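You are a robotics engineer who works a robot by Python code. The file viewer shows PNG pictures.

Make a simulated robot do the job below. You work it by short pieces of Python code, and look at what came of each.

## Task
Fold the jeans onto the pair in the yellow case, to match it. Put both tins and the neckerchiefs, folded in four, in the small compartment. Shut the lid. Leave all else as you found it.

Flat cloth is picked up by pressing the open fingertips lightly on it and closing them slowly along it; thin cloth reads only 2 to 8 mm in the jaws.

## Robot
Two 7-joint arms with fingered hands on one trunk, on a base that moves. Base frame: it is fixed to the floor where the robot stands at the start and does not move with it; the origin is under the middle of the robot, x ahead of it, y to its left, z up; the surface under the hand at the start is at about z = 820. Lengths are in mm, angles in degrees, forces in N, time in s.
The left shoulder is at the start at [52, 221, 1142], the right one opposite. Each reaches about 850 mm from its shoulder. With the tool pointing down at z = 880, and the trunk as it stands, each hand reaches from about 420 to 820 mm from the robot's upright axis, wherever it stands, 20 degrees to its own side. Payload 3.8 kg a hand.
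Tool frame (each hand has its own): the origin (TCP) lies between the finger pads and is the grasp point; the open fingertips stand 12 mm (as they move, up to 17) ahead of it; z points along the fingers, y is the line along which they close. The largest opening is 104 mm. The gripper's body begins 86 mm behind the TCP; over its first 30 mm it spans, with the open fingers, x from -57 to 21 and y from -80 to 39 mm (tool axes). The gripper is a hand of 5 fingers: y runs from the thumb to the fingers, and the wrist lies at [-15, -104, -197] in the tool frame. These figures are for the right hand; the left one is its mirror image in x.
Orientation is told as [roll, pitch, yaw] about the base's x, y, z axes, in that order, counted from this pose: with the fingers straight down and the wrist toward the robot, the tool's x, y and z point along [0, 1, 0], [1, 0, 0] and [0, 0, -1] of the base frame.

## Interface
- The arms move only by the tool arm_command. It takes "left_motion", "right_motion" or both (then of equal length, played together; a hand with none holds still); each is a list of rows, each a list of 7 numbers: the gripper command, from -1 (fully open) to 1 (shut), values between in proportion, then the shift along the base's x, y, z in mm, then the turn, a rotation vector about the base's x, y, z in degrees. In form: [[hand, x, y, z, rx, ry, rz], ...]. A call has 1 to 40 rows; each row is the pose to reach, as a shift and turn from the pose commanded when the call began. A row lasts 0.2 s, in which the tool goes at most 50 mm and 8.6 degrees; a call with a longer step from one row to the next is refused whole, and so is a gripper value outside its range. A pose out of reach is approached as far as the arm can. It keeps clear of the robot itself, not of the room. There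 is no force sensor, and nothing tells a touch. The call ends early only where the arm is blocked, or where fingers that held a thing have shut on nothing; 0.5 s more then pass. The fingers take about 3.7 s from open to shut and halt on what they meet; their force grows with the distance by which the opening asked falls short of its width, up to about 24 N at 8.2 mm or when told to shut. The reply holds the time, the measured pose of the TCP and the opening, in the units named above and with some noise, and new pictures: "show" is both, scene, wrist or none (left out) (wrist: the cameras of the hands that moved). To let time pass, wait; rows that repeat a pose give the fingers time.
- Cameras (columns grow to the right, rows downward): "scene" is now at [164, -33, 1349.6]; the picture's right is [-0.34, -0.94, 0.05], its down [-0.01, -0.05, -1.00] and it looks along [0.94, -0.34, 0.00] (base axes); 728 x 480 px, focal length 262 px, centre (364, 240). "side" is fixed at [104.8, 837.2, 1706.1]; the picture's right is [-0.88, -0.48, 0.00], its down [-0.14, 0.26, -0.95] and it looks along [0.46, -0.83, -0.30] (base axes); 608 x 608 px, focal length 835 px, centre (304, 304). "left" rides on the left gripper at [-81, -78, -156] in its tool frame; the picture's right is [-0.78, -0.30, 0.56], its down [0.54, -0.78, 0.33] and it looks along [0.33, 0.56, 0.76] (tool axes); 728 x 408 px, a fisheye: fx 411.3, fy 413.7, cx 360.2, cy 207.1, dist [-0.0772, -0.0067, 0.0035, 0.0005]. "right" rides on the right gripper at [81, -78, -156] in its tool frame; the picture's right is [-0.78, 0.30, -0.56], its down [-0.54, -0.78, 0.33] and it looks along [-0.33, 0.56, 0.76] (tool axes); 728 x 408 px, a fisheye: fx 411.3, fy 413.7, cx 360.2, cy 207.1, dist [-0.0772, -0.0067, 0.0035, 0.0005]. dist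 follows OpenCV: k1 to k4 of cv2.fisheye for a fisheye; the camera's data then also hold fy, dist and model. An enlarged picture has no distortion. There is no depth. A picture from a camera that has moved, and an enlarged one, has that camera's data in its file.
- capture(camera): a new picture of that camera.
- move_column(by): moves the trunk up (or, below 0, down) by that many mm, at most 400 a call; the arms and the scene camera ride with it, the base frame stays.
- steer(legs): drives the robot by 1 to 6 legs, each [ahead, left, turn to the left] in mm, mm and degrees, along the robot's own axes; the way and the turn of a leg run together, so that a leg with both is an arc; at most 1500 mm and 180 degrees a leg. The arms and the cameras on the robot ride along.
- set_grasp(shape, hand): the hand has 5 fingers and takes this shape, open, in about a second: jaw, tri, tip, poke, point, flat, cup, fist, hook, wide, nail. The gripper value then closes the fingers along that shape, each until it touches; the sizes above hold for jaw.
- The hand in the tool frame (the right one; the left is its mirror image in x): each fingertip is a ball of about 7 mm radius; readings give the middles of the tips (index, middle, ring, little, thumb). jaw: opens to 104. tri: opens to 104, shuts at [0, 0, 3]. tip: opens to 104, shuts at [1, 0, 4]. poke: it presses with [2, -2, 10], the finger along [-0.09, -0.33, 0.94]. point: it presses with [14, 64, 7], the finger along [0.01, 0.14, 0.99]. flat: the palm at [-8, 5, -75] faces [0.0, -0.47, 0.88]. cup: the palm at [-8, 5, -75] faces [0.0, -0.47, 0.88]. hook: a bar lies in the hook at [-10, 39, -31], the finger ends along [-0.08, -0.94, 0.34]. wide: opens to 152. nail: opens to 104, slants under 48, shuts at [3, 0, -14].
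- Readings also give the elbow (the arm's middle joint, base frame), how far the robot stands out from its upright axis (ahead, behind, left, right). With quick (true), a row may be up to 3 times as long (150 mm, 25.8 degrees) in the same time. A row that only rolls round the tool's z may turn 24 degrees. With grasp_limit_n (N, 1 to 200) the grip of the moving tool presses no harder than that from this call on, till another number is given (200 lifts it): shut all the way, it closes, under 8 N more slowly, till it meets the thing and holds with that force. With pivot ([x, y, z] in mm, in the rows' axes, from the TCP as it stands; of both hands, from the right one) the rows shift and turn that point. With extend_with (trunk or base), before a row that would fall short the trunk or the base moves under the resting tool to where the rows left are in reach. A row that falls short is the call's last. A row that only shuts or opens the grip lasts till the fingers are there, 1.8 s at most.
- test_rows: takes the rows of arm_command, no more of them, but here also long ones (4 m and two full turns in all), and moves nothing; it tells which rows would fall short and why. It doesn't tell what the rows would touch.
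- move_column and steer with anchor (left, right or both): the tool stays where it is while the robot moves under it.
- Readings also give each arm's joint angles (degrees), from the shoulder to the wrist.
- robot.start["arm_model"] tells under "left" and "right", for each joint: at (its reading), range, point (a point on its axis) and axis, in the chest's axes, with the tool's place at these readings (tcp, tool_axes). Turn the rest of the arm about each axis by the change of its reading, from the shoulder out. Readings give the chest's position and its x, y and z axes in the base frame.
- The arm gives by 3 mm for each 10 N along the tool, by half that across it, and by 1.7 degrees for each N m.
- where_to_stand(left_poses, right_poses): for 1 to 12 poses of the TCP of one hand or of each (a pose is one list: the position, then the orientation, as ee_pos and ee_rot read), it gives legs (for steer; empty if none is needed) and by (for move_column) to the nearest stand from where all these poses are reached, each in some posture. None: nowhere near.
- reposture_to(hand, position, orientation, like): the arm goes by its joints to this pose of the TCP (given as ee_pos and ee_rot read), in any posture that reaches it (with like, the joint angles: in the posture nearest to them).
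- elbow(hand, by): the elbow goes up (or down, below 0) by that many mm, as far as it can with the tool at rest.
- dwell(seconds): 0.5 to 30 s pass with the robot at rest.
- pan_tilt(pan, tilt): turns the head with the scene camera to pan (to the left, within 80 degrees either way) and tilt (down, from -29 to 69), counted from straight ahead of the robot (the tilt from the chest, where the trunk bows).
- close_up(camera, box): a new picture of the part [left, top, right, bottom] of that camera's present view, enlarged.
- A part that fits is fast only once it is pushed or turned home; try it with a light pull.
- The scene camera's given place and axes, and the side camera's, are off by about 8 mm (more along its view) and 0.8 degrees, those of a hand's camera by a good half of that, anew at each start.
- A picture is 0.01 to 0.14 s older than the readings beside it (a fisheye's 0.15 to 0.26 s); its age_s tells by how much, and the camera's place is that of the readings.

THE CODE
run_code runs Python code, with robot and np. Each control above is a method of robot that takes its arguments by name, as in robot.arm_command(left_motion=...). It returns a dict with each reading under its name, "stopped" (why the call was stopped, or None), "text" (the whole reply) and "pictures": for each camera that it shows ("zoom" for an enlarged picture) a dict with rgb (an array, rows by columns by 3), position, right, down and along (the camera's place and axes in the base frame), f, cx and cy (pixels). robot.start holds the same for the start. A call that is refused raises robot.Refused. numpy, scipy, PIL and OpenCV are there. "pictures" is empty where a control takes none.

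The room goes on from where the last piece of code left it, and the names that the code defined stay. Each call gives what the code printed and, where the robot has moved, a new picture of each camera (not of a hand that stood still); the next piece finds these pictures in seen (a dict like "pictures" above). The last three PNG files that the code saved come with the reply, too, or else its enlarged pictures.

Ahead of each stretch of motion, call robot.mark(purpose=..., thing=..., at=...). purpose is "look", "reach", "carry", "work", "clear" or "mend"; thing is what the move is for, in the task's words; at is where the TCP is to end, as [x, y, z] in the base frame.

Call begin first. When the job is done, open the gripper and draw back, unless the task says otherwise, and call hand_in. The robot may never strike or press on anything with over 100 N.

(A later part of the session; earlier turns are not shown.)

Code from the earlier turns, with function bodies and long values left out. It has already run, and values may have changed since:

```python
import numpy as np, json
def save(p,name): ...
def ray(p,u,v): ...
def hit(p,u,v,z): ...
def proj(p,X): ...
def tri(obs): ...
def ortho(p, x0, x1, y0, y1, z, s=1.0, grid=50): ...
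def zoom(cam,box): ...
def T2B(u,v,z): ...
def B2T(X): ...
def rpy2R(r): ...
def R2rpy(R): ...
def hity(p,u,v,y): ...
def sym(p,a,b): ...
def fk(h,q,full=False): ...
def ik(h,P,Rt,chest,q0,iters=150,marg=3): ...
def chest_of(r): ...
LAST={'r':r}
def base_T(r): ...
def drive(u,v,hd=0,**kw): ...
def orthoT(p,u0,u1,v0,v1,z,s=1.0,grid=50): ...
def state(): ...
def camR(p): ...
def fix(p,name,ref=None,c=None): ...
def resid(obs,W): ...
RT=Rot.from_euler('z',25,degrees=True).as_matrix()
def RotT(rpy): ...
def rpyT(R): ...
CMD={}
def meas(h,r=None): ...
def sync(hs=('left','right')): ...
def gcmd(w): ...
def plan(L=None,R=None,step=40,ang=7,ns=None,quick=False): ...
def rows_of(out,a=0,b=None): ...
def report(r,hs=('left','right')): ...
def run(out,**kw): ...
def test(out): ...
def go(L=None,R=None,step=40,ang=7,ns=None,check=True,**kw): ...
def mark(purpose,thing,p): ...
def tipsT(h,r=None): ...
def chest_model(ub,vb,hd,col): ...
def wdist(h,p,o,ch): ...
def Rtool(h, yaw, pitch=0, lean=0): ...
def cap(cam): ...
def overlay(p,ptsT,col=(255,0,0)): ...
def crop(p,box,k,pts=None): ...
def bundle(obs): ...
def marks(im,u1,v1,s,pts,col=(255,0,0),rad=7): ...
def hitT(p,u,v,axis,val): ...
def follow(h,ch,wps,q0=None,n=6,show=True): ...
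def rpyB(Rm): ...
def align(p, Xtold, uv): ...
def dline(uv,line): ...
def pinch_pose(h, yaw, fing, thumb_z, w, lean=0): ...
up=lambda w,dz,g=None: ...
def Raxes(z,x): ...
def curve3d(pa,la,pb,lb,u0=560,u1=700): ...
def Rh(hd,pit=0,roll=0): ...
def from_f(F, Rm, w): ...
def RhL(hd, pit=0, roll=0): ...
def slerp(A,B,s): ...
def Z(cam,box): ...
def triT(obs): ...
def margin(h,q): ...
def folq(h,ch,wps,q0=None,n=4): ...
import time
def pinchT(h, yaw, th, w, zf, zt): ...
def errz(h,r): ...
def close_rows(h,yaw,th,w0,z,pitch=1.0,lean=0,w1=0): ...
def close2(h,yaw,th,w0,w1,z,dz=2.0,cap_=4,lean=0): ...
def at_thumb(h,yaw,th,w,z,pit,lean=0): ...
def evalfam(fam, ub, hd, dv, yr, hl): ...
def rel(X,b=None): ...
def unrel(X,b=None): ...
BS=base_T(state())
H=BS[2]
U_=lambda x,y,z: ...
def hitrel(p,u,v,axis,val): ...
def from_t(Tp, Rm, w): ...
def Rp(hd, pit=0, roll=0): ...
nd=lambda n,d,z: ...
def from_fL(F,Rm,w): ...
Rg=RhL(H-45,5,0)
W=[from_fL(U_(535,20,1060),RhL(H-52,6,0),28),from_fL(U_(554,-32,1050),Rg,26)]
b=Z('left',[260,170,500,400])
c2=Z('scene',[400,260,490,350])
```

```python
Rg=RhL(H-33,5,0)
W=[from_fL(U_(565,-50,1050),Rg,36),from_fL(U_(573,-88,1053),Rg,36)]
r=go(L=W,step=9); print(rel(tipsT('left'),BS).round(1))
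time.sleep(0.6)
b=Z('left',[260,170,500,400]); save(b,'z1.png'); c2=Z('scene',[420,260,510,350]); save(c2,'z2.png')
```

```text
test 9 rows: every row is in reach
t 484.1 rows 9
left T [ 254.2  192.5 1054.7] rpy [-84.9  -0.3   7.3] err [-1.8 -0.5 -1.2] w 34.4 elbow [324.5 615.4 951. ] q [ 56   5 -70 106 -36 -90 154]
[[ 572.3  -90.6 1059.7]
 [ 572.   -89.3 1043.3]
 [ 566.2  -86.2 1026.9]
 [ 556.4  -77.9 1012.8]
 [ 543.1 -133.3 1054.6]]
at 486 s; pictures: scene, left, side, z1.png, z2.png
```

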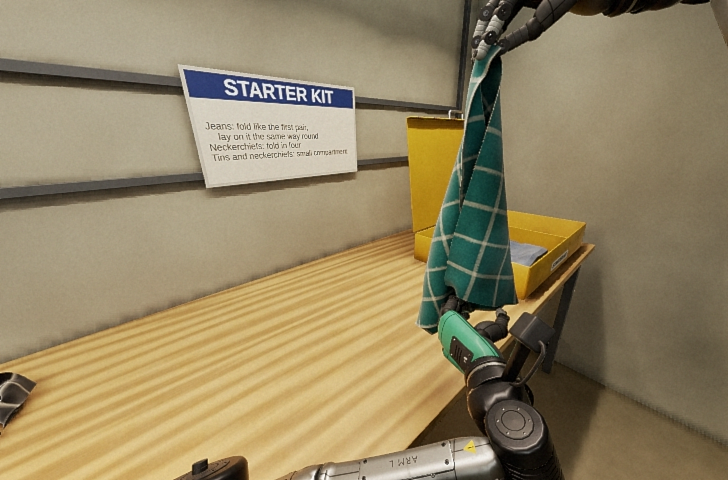

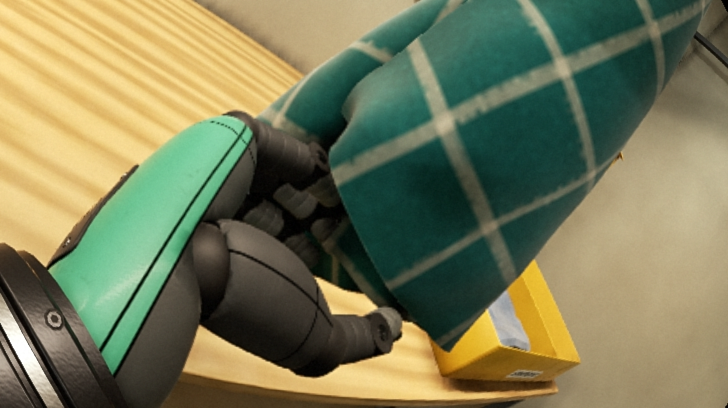

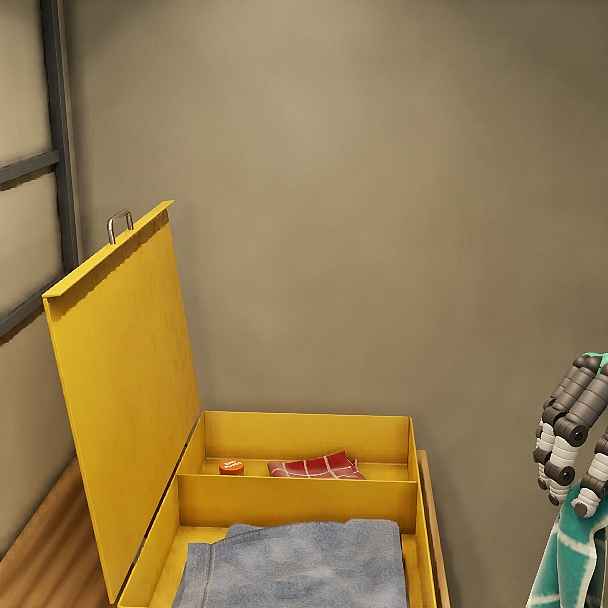

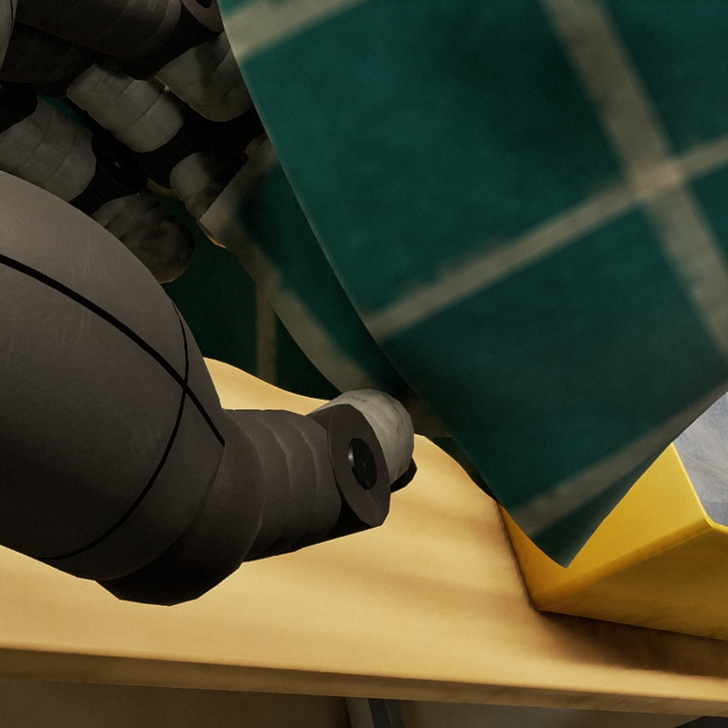

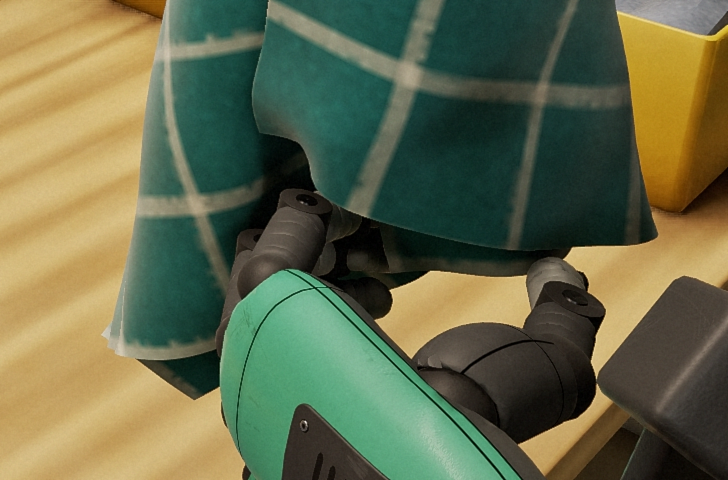

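```python
Rg2=RhL(H-52,5,0)
W=[from_fL(U_(572,-99,1059),Rg2,26),from_fL(U_(570,-100,1060),Rg2,0),(None,None,0)]
r=go(L=W,ns=[4,6,4],grasp_limit_n=12); print(r['left_fingertips'])
b=Z('left',[260,170,500,400]); save(b,'z1.png'); c2=Z('scene',[420,260,510,350]); save(c2,'z2.png')
```

```text
test 14 rows: every row is in reach
t 490.5 rows 14
left T [ 262.5  191.6 1062. ] rpy [-85.   -0.2 -11.4] err [-1.7 -0.8 -0.9] w 8.4 elbow [377.9 663.7 962.2] q [ 57  19 -66 114 -21 -68 152]
[[-6.1, 9.1, 3.4], [10.7, 9.9, 2.7], [28.0, 7.1, 0.3], [43.0, 8.7, -11.7], [0.1, -3.7, 0.2]]
at 491 s; pictures: scene, left, side, z1.png, z2.png
```

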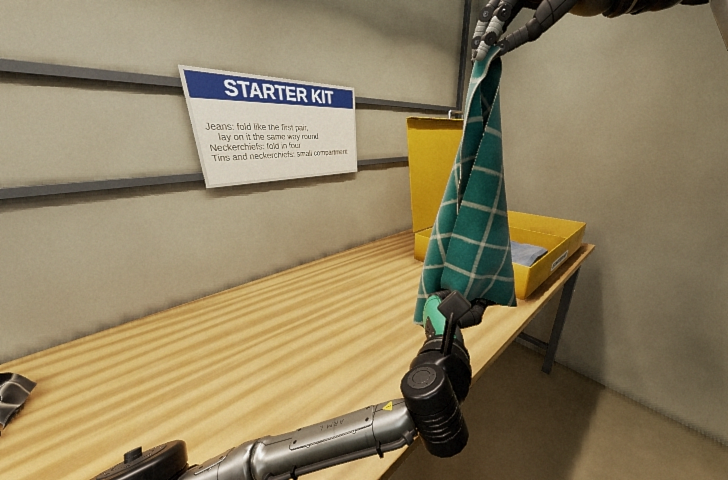

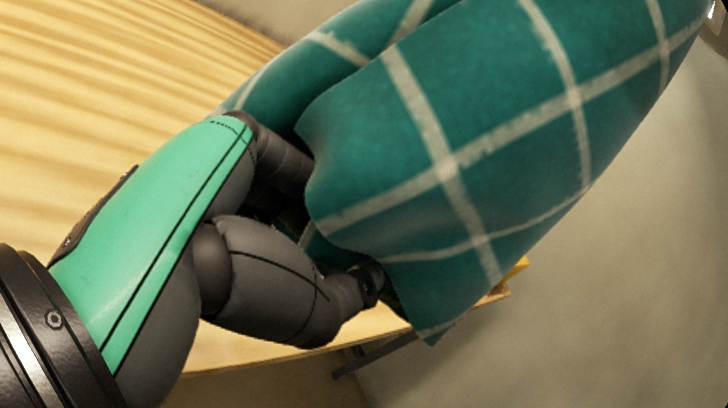

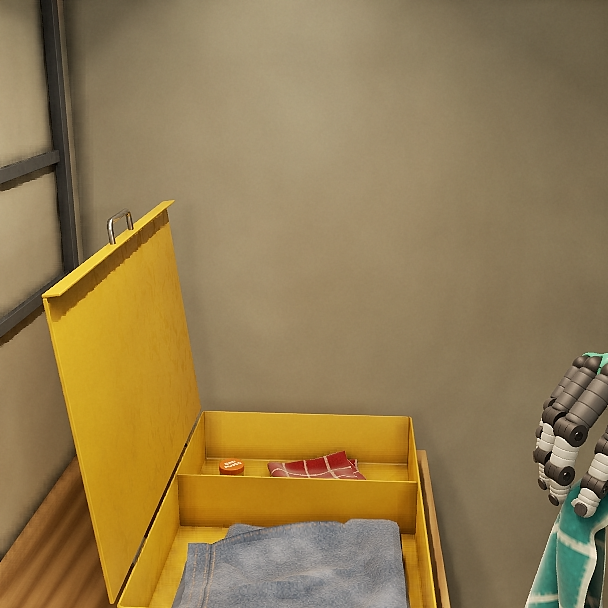

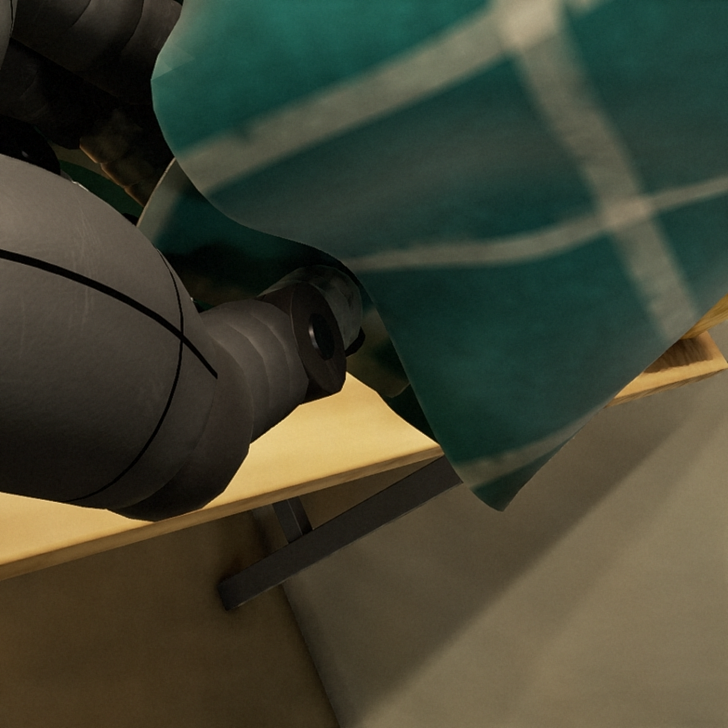

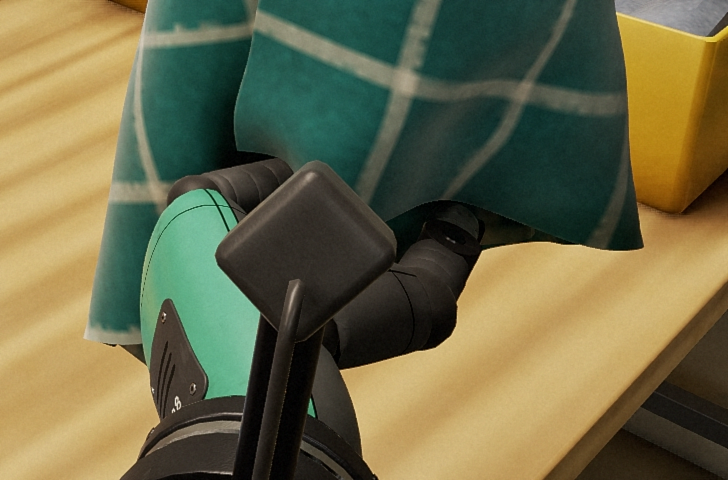

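```python
p=rel(B2T(CMD['left'][0]),BS)[0]; print(p)
mark('work','green neckerchief',U_(560,-30,1078))
r=go(L=[(U_(556,-35,1072),RhL(H-55,8,8),0)],step=14); print(r['left_fingertips'])
time.sleep(0.6)
b=Z('left',[260,170,500,400]); save(b,'z1.png')
```

```text
[ 561.5 -101.6 1062.9]
test 5 rows: every row is in reach
t 493.2 rows 5
left T [ 309.9  238.8 1071.6] rpy [-82.2  -7.9 -15.4] err [-1.4 -1.  -0.4] w 6.5 elbow [424.7 731.  987. ] q [ 58  36 -64 124 -16 -60 148]
[[-5.6, 9.8, 3.5], [11.4, 9.0, 3.0], [28.2, 5.3, -0.2], [42.9, 7.7, -11.5], [-0.5, -2.7, 0.8]]
at 494 s; pictures: scene, left, side, z1.png
```

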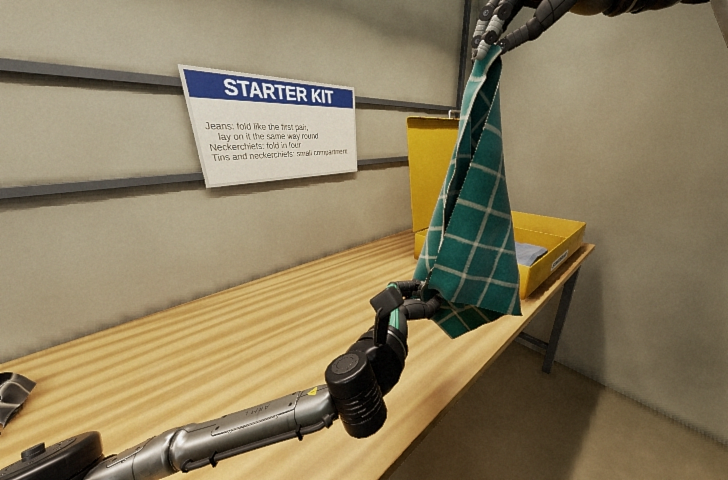

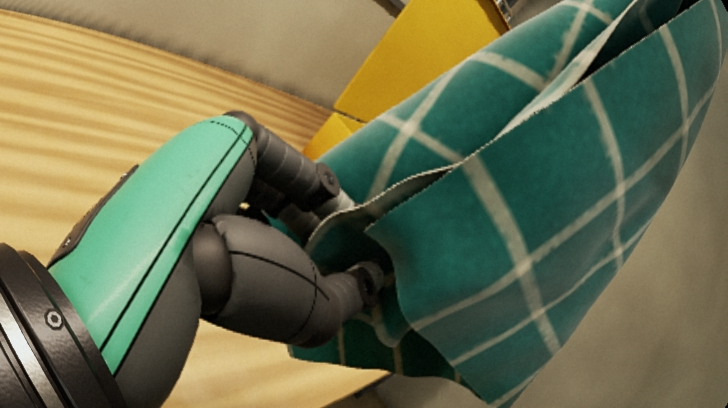

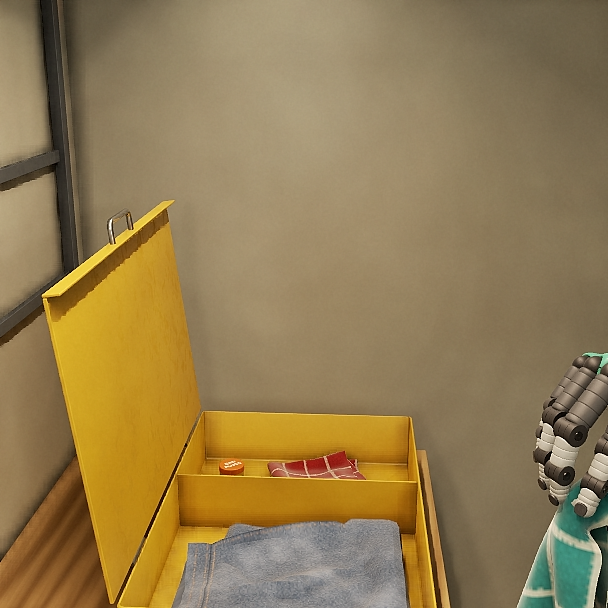

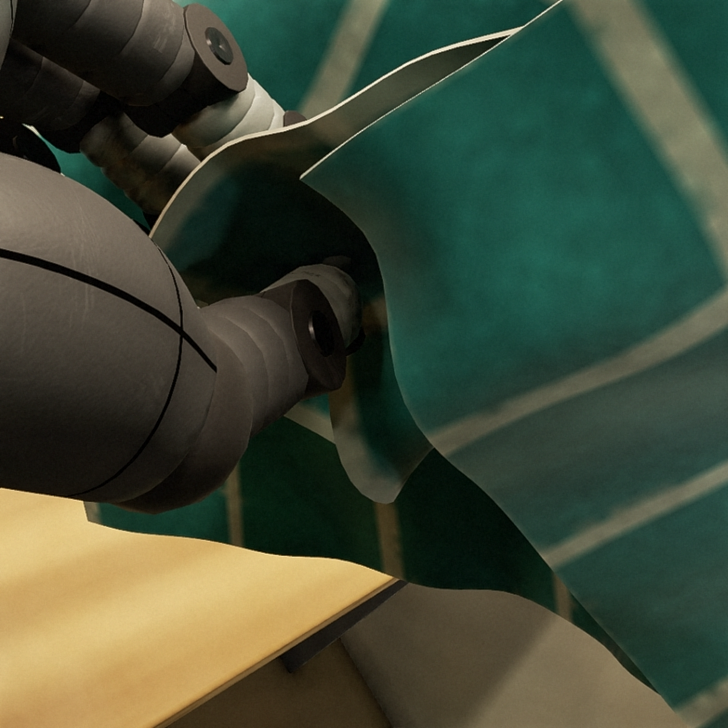

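```python
r=state(); QN={h:r[h+'_joint angles'] for h in('left','right')}; ch=chest_of(r)
for V0 in (355,385):
  for a_ in [(-75,-45,0),(-60,-45,-15),(-70,-45,-30),(-85,-60,-20),(-60,-60,-30),(-50,-35,-30)]:
    Rm=Rtool('left',*a_); w,m,qs=folq('left',ch,[((520,330,1200),Rm),((597,V0+15,1290),Rm),((597,V0+15,1200),Rm),((597,V0-245,1000),Rm),((597,V0-30,860),Rm)]); print(V0,'L',a_,round(w),round(m),qs[-2],qs[-1])
  for a_ in [(-45,-22,0),(-55,-25,-10),(-60,-35,-20),(-40,-30,-20)]:
    Rm=Rtool('right',*a_); w,m,qs=folq('right',ch,[((250,V0+15,1290),Rm),((250,V0+15,1200),Rm),((250,V0-245,1000),Rm),((250,V0-20,850),Rtool('right',a_[0],-42,a_[2]))]); print(V0,'R',a_,round(w),round(m),qs[1],qs[-2],qs[-1])
```

```text
355 L (-75, -45, 0) 0 32 [ 100   17 -115   40   66    9   43] [ 51  56 -60  84  55   6  11]
355 L (-60, -45, -15) 0 33 [ 90  20 -90  42  45   1  52] [ 40  51 -44  85  25   2  43]
355 L (-70, -45, -30) 32 3 [  95   11 -123   17   42   40   95] [  86   48 -116   58   48   45   63]
355 L (-85, -60, -20) 51 3 [ 83   8 -50  10 -22  51  82] [ 67  21 -44   5 -19  79  71]
355 L (-60, -60, -30) 51 3 [ 84   5 -75   7  18  40  70] [ 64  20 -74   5  24  70  64]
355 L (-50, -35, -30) 0 32 [ 86  16 -69  34 104 -15 -11] [ 59  57 -71  82  64   4  32]
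355 R (-45, -22, 0) 0 3 [ 115   27  -64  125   60 -109   81] [ 88  57 -77 114  36 -61  63] [  59   38 -100  128  -34  -90   96]
355 R (-55, -25, -10) 0 3 [ 115   28  -65  129   57 -110   93] [ 87  59 -80 116  30 -60  78] [  61   37 -102  127  -35  -93  105]
355 R (-60, -35, -20) 0 3 [ 106   29  -63  138   40 -111   97] [ 78  63 -77 120  10 -52  94] [ 53  41 -96 128 -41 -85 110]
355 R (-40, -30, -20) 0 5 [  76   23  -34  138   39 -104   64] [ 39  46 -22 111  49 -47  28] [-10  22 -27 130 -15 -23  40]
385 L (-75, -45, 0) 0 34 [ 93  28 -94  54  55   0  35] [ 43  59 -52  88  38   6  27]
385 L (-60, -45, -15) 0 33 [ 85  28 -79  55  36  -5  53] [ 33  55 -39  89  17   3  52]
385 L (-70, -45, -30) 52 3 [  91    8 -123    5   38   48  100] [  72   24 -120    5   46   74   84]
385 L (-85, -60, -20) 34 3 [ 84   9 -52   6 -20  57  82] [ 66  24 -47   5 -16  83  71]
385 L (-60, -60, -30) 0 31 [ 81  21 -79  33  29  31  62] [ 50  53 -67  68  38  42  44]
385 L (-50, -35, -30) 0 37 [ 89  27 -83  50  95  -9  12] [ 55  62 -67  87  54   4  42]
385 R (-45, -22, 0) 0 4 [ 121   24  -67  125   65 -109   87] [ 94  57 -84 119  35 -64  69] [  66   31 -109  128  -32  -99  100]
385 R (-55, -25, -10) 0 3 [ 121   25  -68  129   61 -110   99] [ 94  59 -87 121  29 -63  84] [  67   30 -111  127  -31 -101  109]
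385 R (-60, -35, -20) 0 3 [ 115   26  -68  138   46 -112  105] [ 90  63 -91 125   8 -56 102] [  64   34 -109  128  -37  -96  115]
385 R (-40, -30, -20) 0 3 [  81   21  -39  140   39 -107   70] [ 39  52 -27 117  44 -45  38] [-10  25 -34 131 -30 -26  54]
at 494 s; pictures: none, as the robot has not moved
```

```python
V0=355
RL=Rtool('left',-62,-28,-12); RR=Rtool('right',-38,-25,-10); RL0=CMD['left'][1]; RR0=CMD['right'][1]
Lw=[((400,290,1110),slerp(RL0,RL,.3),0),((525,345,1205),slerp(RL0,RL,.7),0),((594,V0+10,1285),RL,0)]
Rw=[((280,250,1415),slerp(RR0,RR,.35),0),((262,315,1370),slerp(RR0,RR,.75),0),((252,V0+10,1295),RR,0)]
out=plan(Lw,Rw,step=25,ang=6); print(np.linalg.norm(out['left'][0]-out['right'][0],axis=1).round())
if test(out):
    mark('work','green neckerchief',Rw[-1][0]); r=run(out); print(r['left_fingertips'],r['right_fingertips'])
    LAST['r']=robot.pan_tilt(pan=0,tilt=28)
```

```text
[351. 345. 340. 335. 330. 326. 321. 317. 313. 311. 311. 312. 314. 317.
 323. 331. 342.]
test 17 rows: every row is in reach
t 501.1 rows 17
left T [ 592.8  364.6 1284.5] rpy [-11.9 -27.8 -61.8] err [-1.2 -0.4 -0.5] w 6.5 elbow [ 469.1  795.2 1202. ] q [112  55 -64  80  87 -62  16]
right T [ 251.7  365.  1294.3] rpy [ 10.1 -24.9 -37.9] err [-0.3  0.  -0.7] w 0.0 elbow [ -73.8  227.5 1221.1] q [ 111   28  -46  118   63 -103   67]
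[[-5.6, 9.8, 3.5], [11.4, 9.0, 3.0], [28.2, 5.3, -0.2], [42.9, 7.7, -11.5], [0.3, -3.1, -0.7]] [[10.0, 1.9, 3.2], [-10.6, 2.0, 5.1], [-28.0, 0.1, 0.4], [-43.1, 2.1, -12.6], [-0.5, -2.4, 2.8]]
at 503 s; pictures: scene, right, left, side
```

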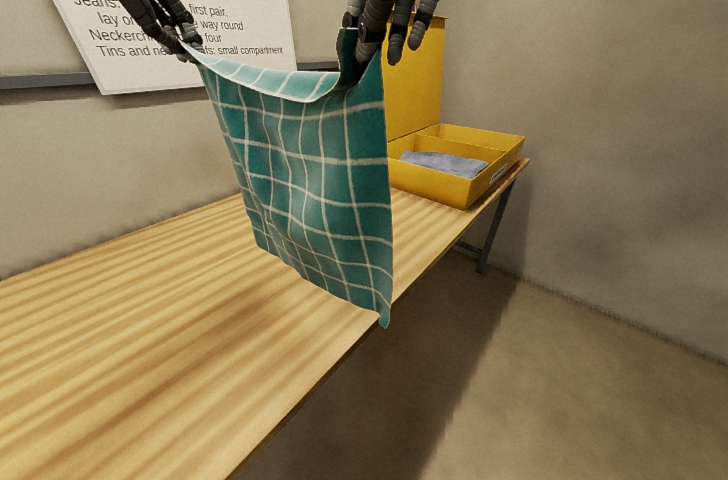

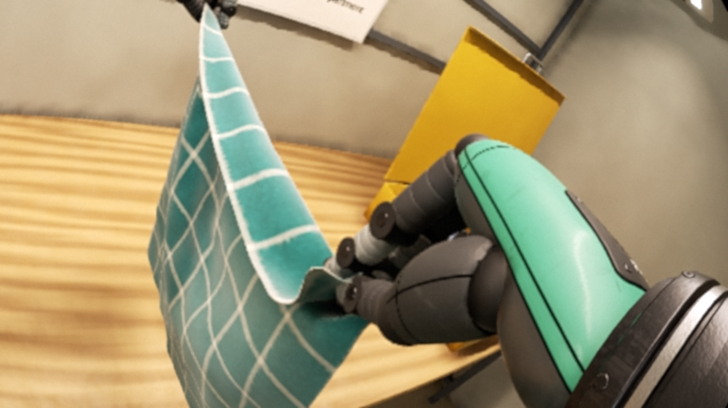

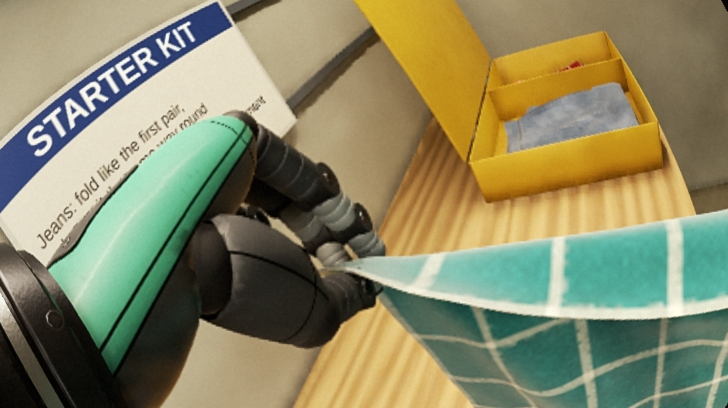

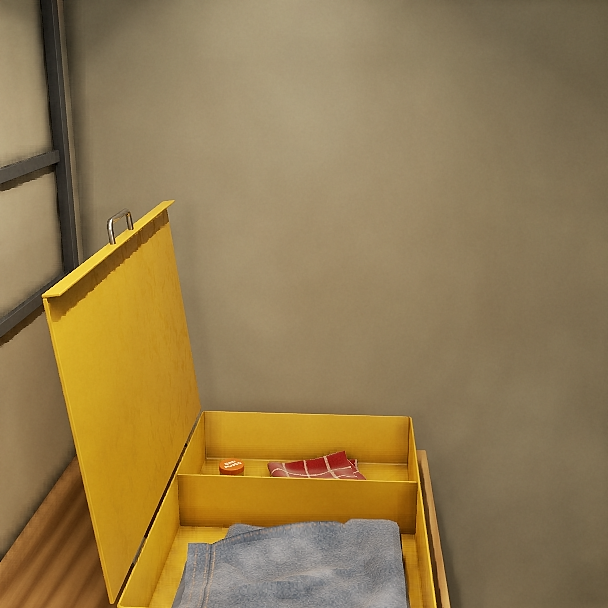

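```python
time.sleep(1.5)
c=Z('scene',[180,20,430,340]); save(c,'z3.png'); pr=cap('right'); save(pr,'r.png'); ps=cap('scene')
```

```text
at 504 s; pictures: z3.png, r.png
```

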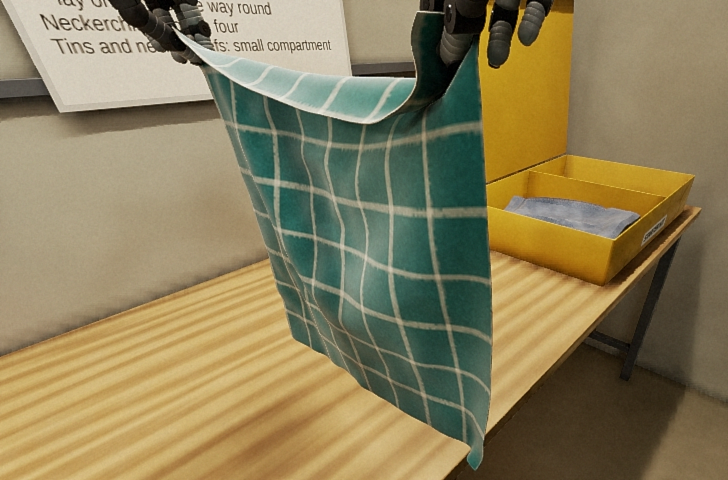

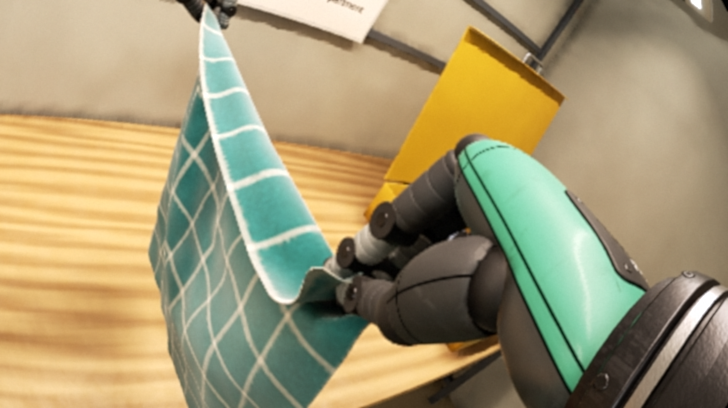

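```python
print(triT([(c,293,338),(pr,149,255)])); print([hitT(c,475,470,1,v).round() for v in (345,365,385)])
path=[(0,1225),(18,1180),(70,1128),(145,1068),(210,1022),(262,998)]
Lw=[((604,V0+8-s,z-12),None,0) for s,z in path]; Rw=[((250,V0+8-s,z+3),None,0) for s,z in path]
out=plan(Lw,Rw,step=22); print(test(out))
```

```text
(array([565.6, 360. , 933.7]), array([3.4, 3.4]))
[array([233., 345., 897.]), array([219., 365., 933.]), array([205., 385., 968.])]
test 23 rows: left hand would fall short: row 23 (row 23: the arm is stretched; short by 12.0 mm and 0.0 degrees; the last pose is in reach with the trunk moved by -50.0 mm; with extend_with the robot looks for a place from which the rows are in reach)
False
at 504 s; pictures: scene, side
```

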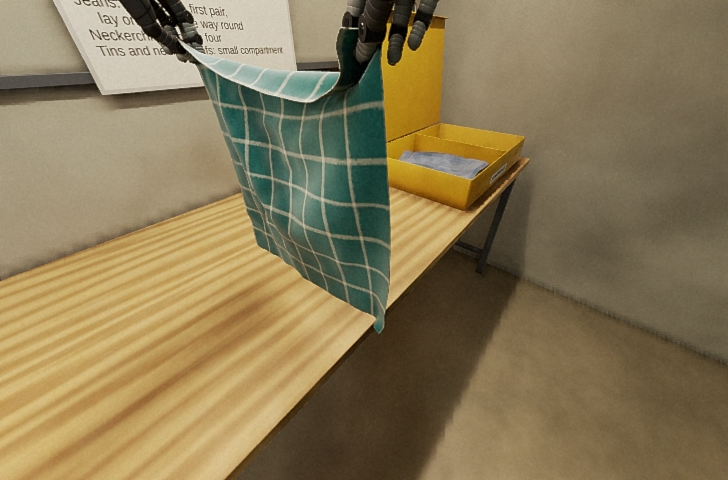

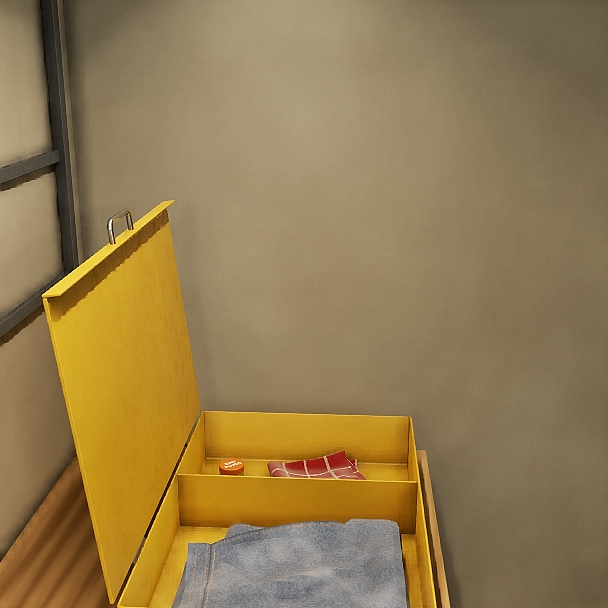

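```python
V0=370
RLf=Rtool('left',-58,-40,-14)
Lw=[((608,V0+8-s,z-10),slerp(RL,RLf,min(1,s/250)),0) for s,z in path]; Rw=[((255,V0+8-s,z),None,0) for s,z in path]
out=plan(Lw,Rw,step=22)
if test(out):
    mark('work','green neckerchief',Rw[-1][0]); r=run(out)
    c=Z('scene',[190,110,450,350]); save(c,'z3.png'); save(orthoT(c,150,700,0,500,822,1.3,50),'o.png')
```

```text
test 23 rows: every row is in reach
t 508.7 rows 23
left T [606.8 115.4 987.9] rpy [-13.9 -40.1 -58. ] err [-1.2 -0.6 -0.1] w 6.5 elbow [ 416.7  616.9 1094.9] q [ 88  19 -82  41  71  -7  20]
right T [255.5 116.2 997.7] rpy [ 10.3 -24.8 -37.8] err [ 0.5  0.2 -0.3] w 0.0 elbow [-237.5  224.3 1079.9] q [ 72  61 -62 112  46 -45  50]
at 509 s; pictures: scene, right, left, side, z3.png, o.png
```

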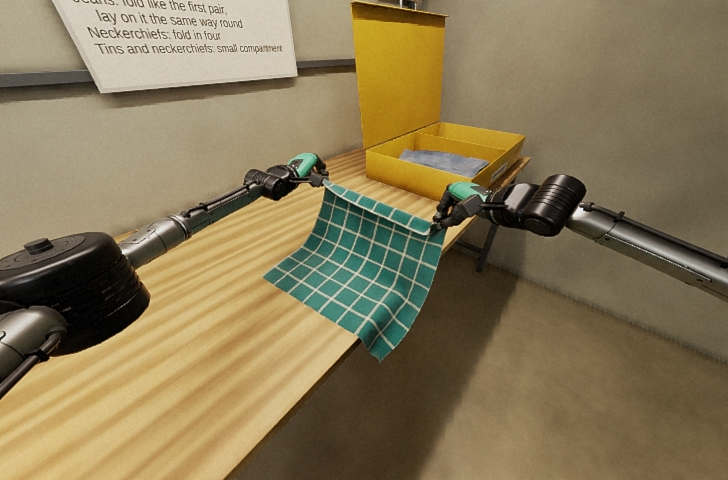

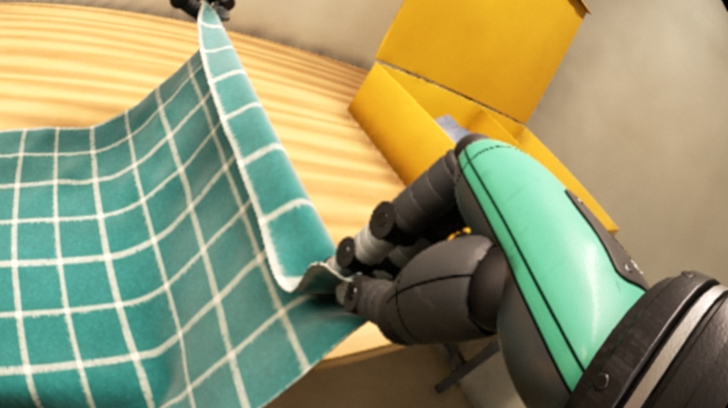

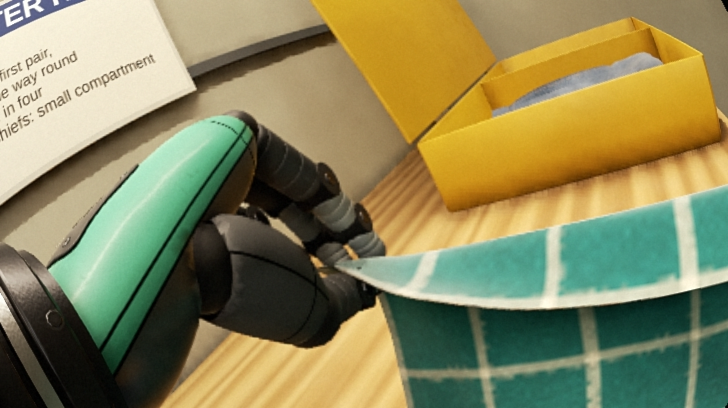

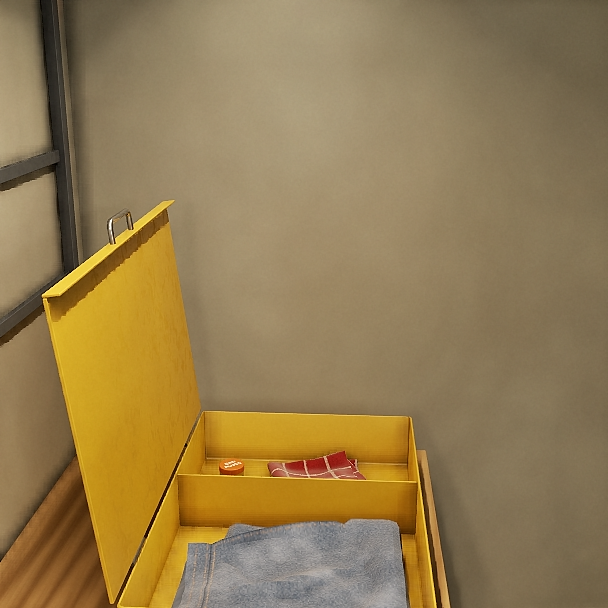

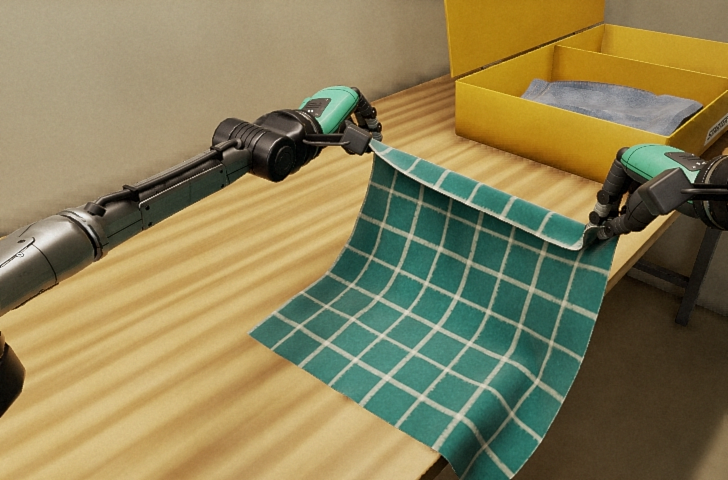

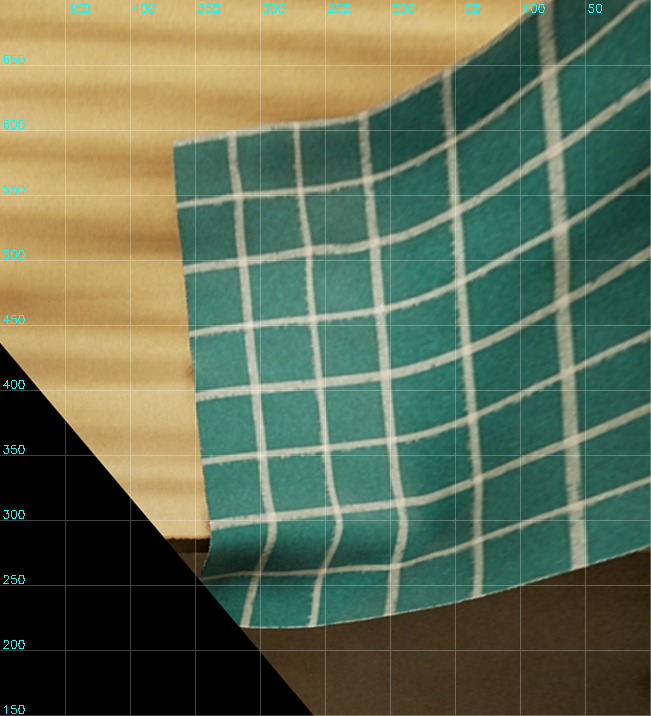

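```python
a=Z('left',[290,210,460,350]); save(a,'z1.png'); a2=Z('right',[250,220,420,380]); save(a2,'z2.png')
c3=Z('scene',[295,155,355,215]); save(c3,'z3.png')
r=state(); print(r['left_fingertips'],r['right_fingertips'])
```

```text
[[-5.6, 9.8, 3.5], [10.4, 9.4, 3.3], [28.2, 5.3, -0.2], [42.9, 7.7, -11.5], [0.3, -3.1, 0.3]] [[10.0, 1.9, 3.2], [-10.8, 3.1, 6.0], [-28.0, 0.1, 0.4], [-43.1, 2.1, -12.6], [-0.5, -2.4, 2.8]]
at 509 s; pictures: z1.png, z2.png, z3.png
```

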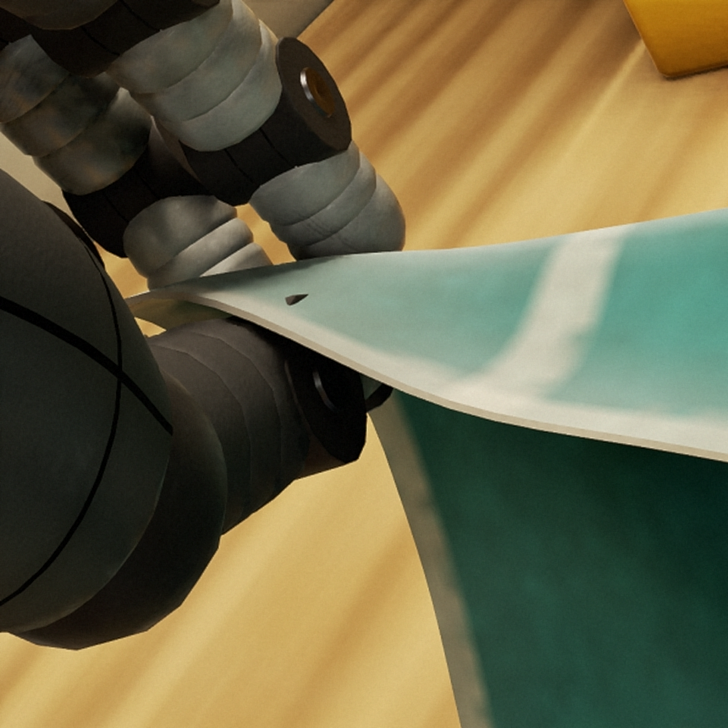

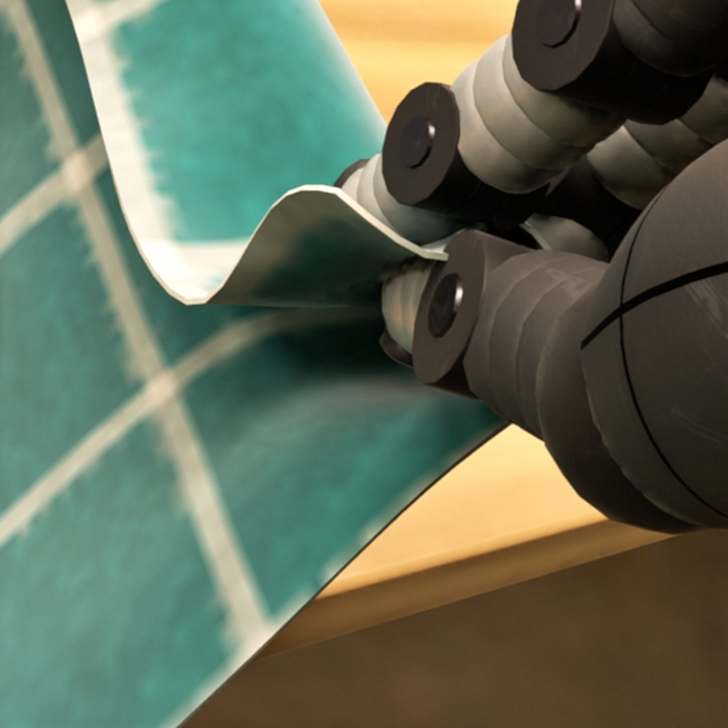

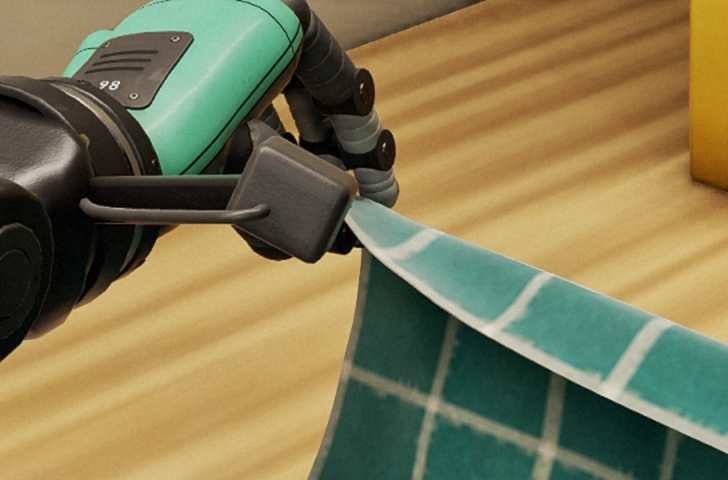

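```python
RRb=Rtool('right',-55,-25,-10)
up=[(170,1070),(70,1170),(5,1222)]; dn=[(22,1178),(72,1128),(145,1068),(210,1022),(258,1000)]
Lw=[((610,V0+8-s,z+(5 if i==0 else 18)),slerp(RL,RLf,min(1,s/250)),0) for i,(s,z) in enumerate(up+dn)]
Rw=[((254,V0+8-s,z),slerp(RR,RRb,0 if i<3 else min(1,s/250)),0) for i,(s,z) in enumerate(up+dn)]
out=plan(Lw,Rw,step=[28,28,22,20,22,22,22,22])
if test(out):
    mark('mend','green neckerchief',Rw[-1][0]); r=run(out)
    c=Z('scene',[190,110,450,350]); save(c,'z3.png'); save(orthoT(c,150,700,0,500,822,1.3,50),'o.png')
```

```text
test 34 rows: every row is in reach
t 516.4 rows 34
left T [ 607.7  118.6 1016.4] rpy [-13.7 -40.1 -58.2] err [-2.3 -1.4 -1.6] w 6.8 elbow [ 422.3  624.  1104.2] q [ 89  21 -79  44  68 -11  22]
right T [ 255.8  120.3 1000.9] rpy [ 10.1 -25.1 -54.8] err [1.8 0.3 0.9] w 0.0 elbow [-212.   217.1 1087. ] q [ 78  56 -69 117  28 -63  74]
at 517 s; pictures: scene, right, left, side, z3.png, o.png
```

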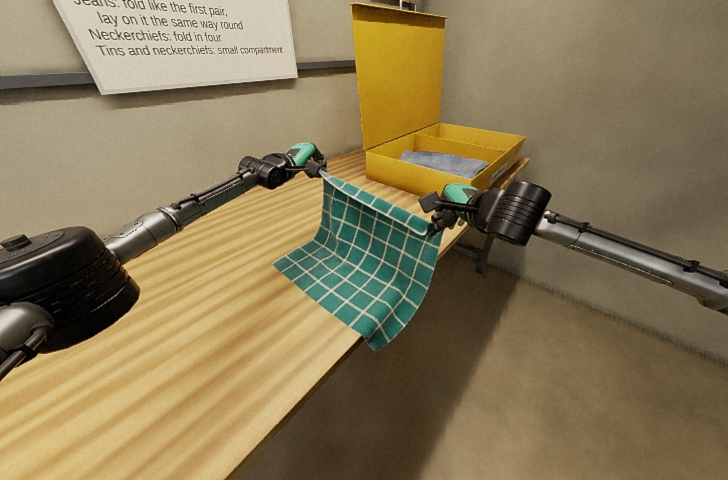

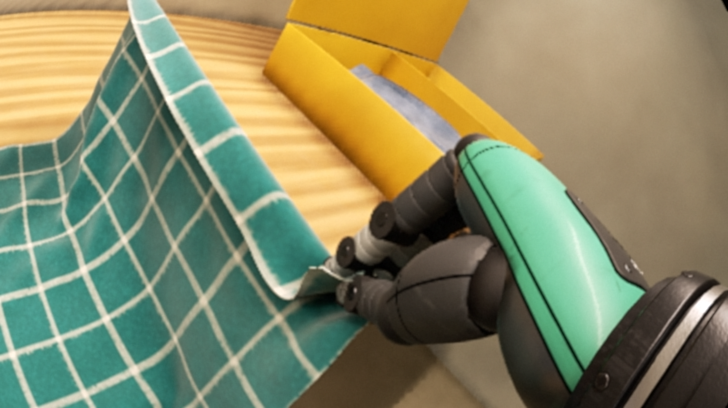

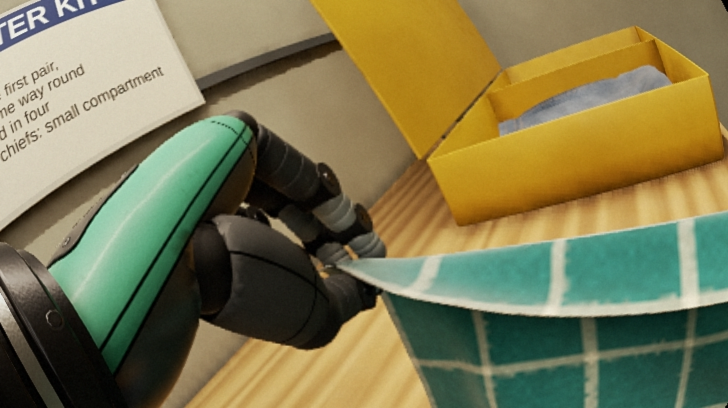

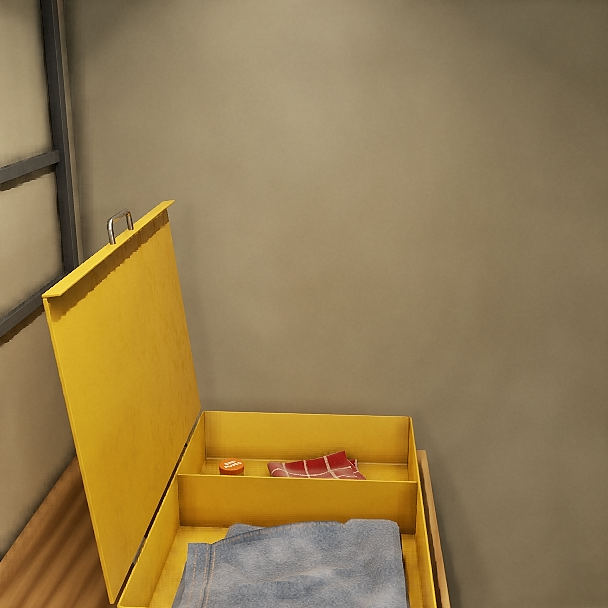

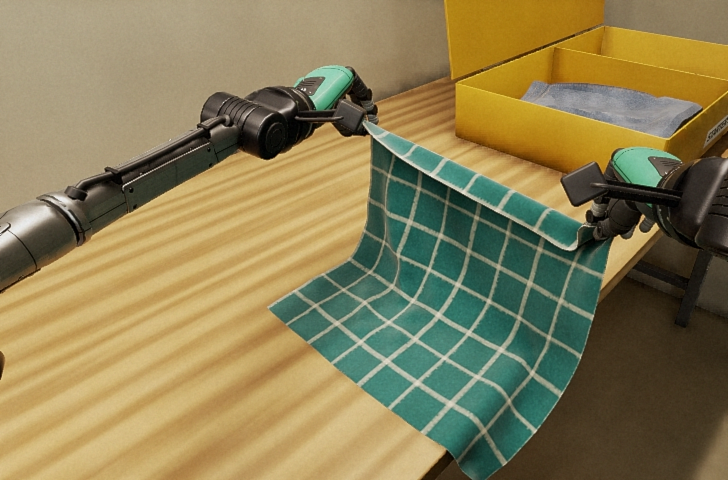

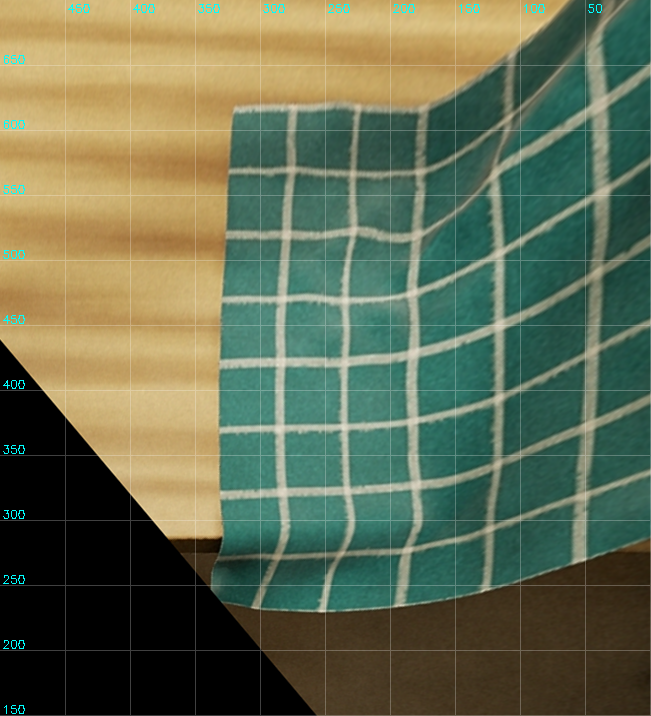

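```python
pth=[(168,985),(228,945),(278,902),(304,868)]
RL2=Rtool('left',-70,-38,-8); RR2=Rtool('right',-55,-38,-8)
Lw=[((604,v-4,z),slerp(RLf,RL2,(i+1)/4),0) for i,(v,z) in enumerate(pth)]
Rw=[((254,v+4,z),slerp(RRb,RR2,(i+1)/4),0) for i,(v,z) in enumerate(pth)]
out=plan(Lw,Rw,step=20)
if test(out):
    mark('work','green neckerchief',Rw[-1][0]); r=run(out)
    c=Z('scene',[220,190,450,390]); save(c,'z3.png'); save(orthoT(c,150,700,0,500,822,1.3,50),'o.png')
```

```text
test 14 rows: every row is in reach
t 520.2 rows 14
left T [603.4 299.5 867.5] rpy [ -7.8 -38.2 -69.9] err [-0.6 -0.5 -0.5] w 6.8 elbow [ 462.8  796.1 1060.1] q [ 72  54 -84  78  51   3  33]
right T [254.1 308.4 868.1] rpy [  8.1 -37.9 -54.9] err [0.1 0.4 0.1] w 0.0 elbow [-160.4  252.3  983. ] q [ 58  40 -91 129 -27 -88  97]
at 521 s; pictures: scene, right, left, side, z3.png, o.png
```

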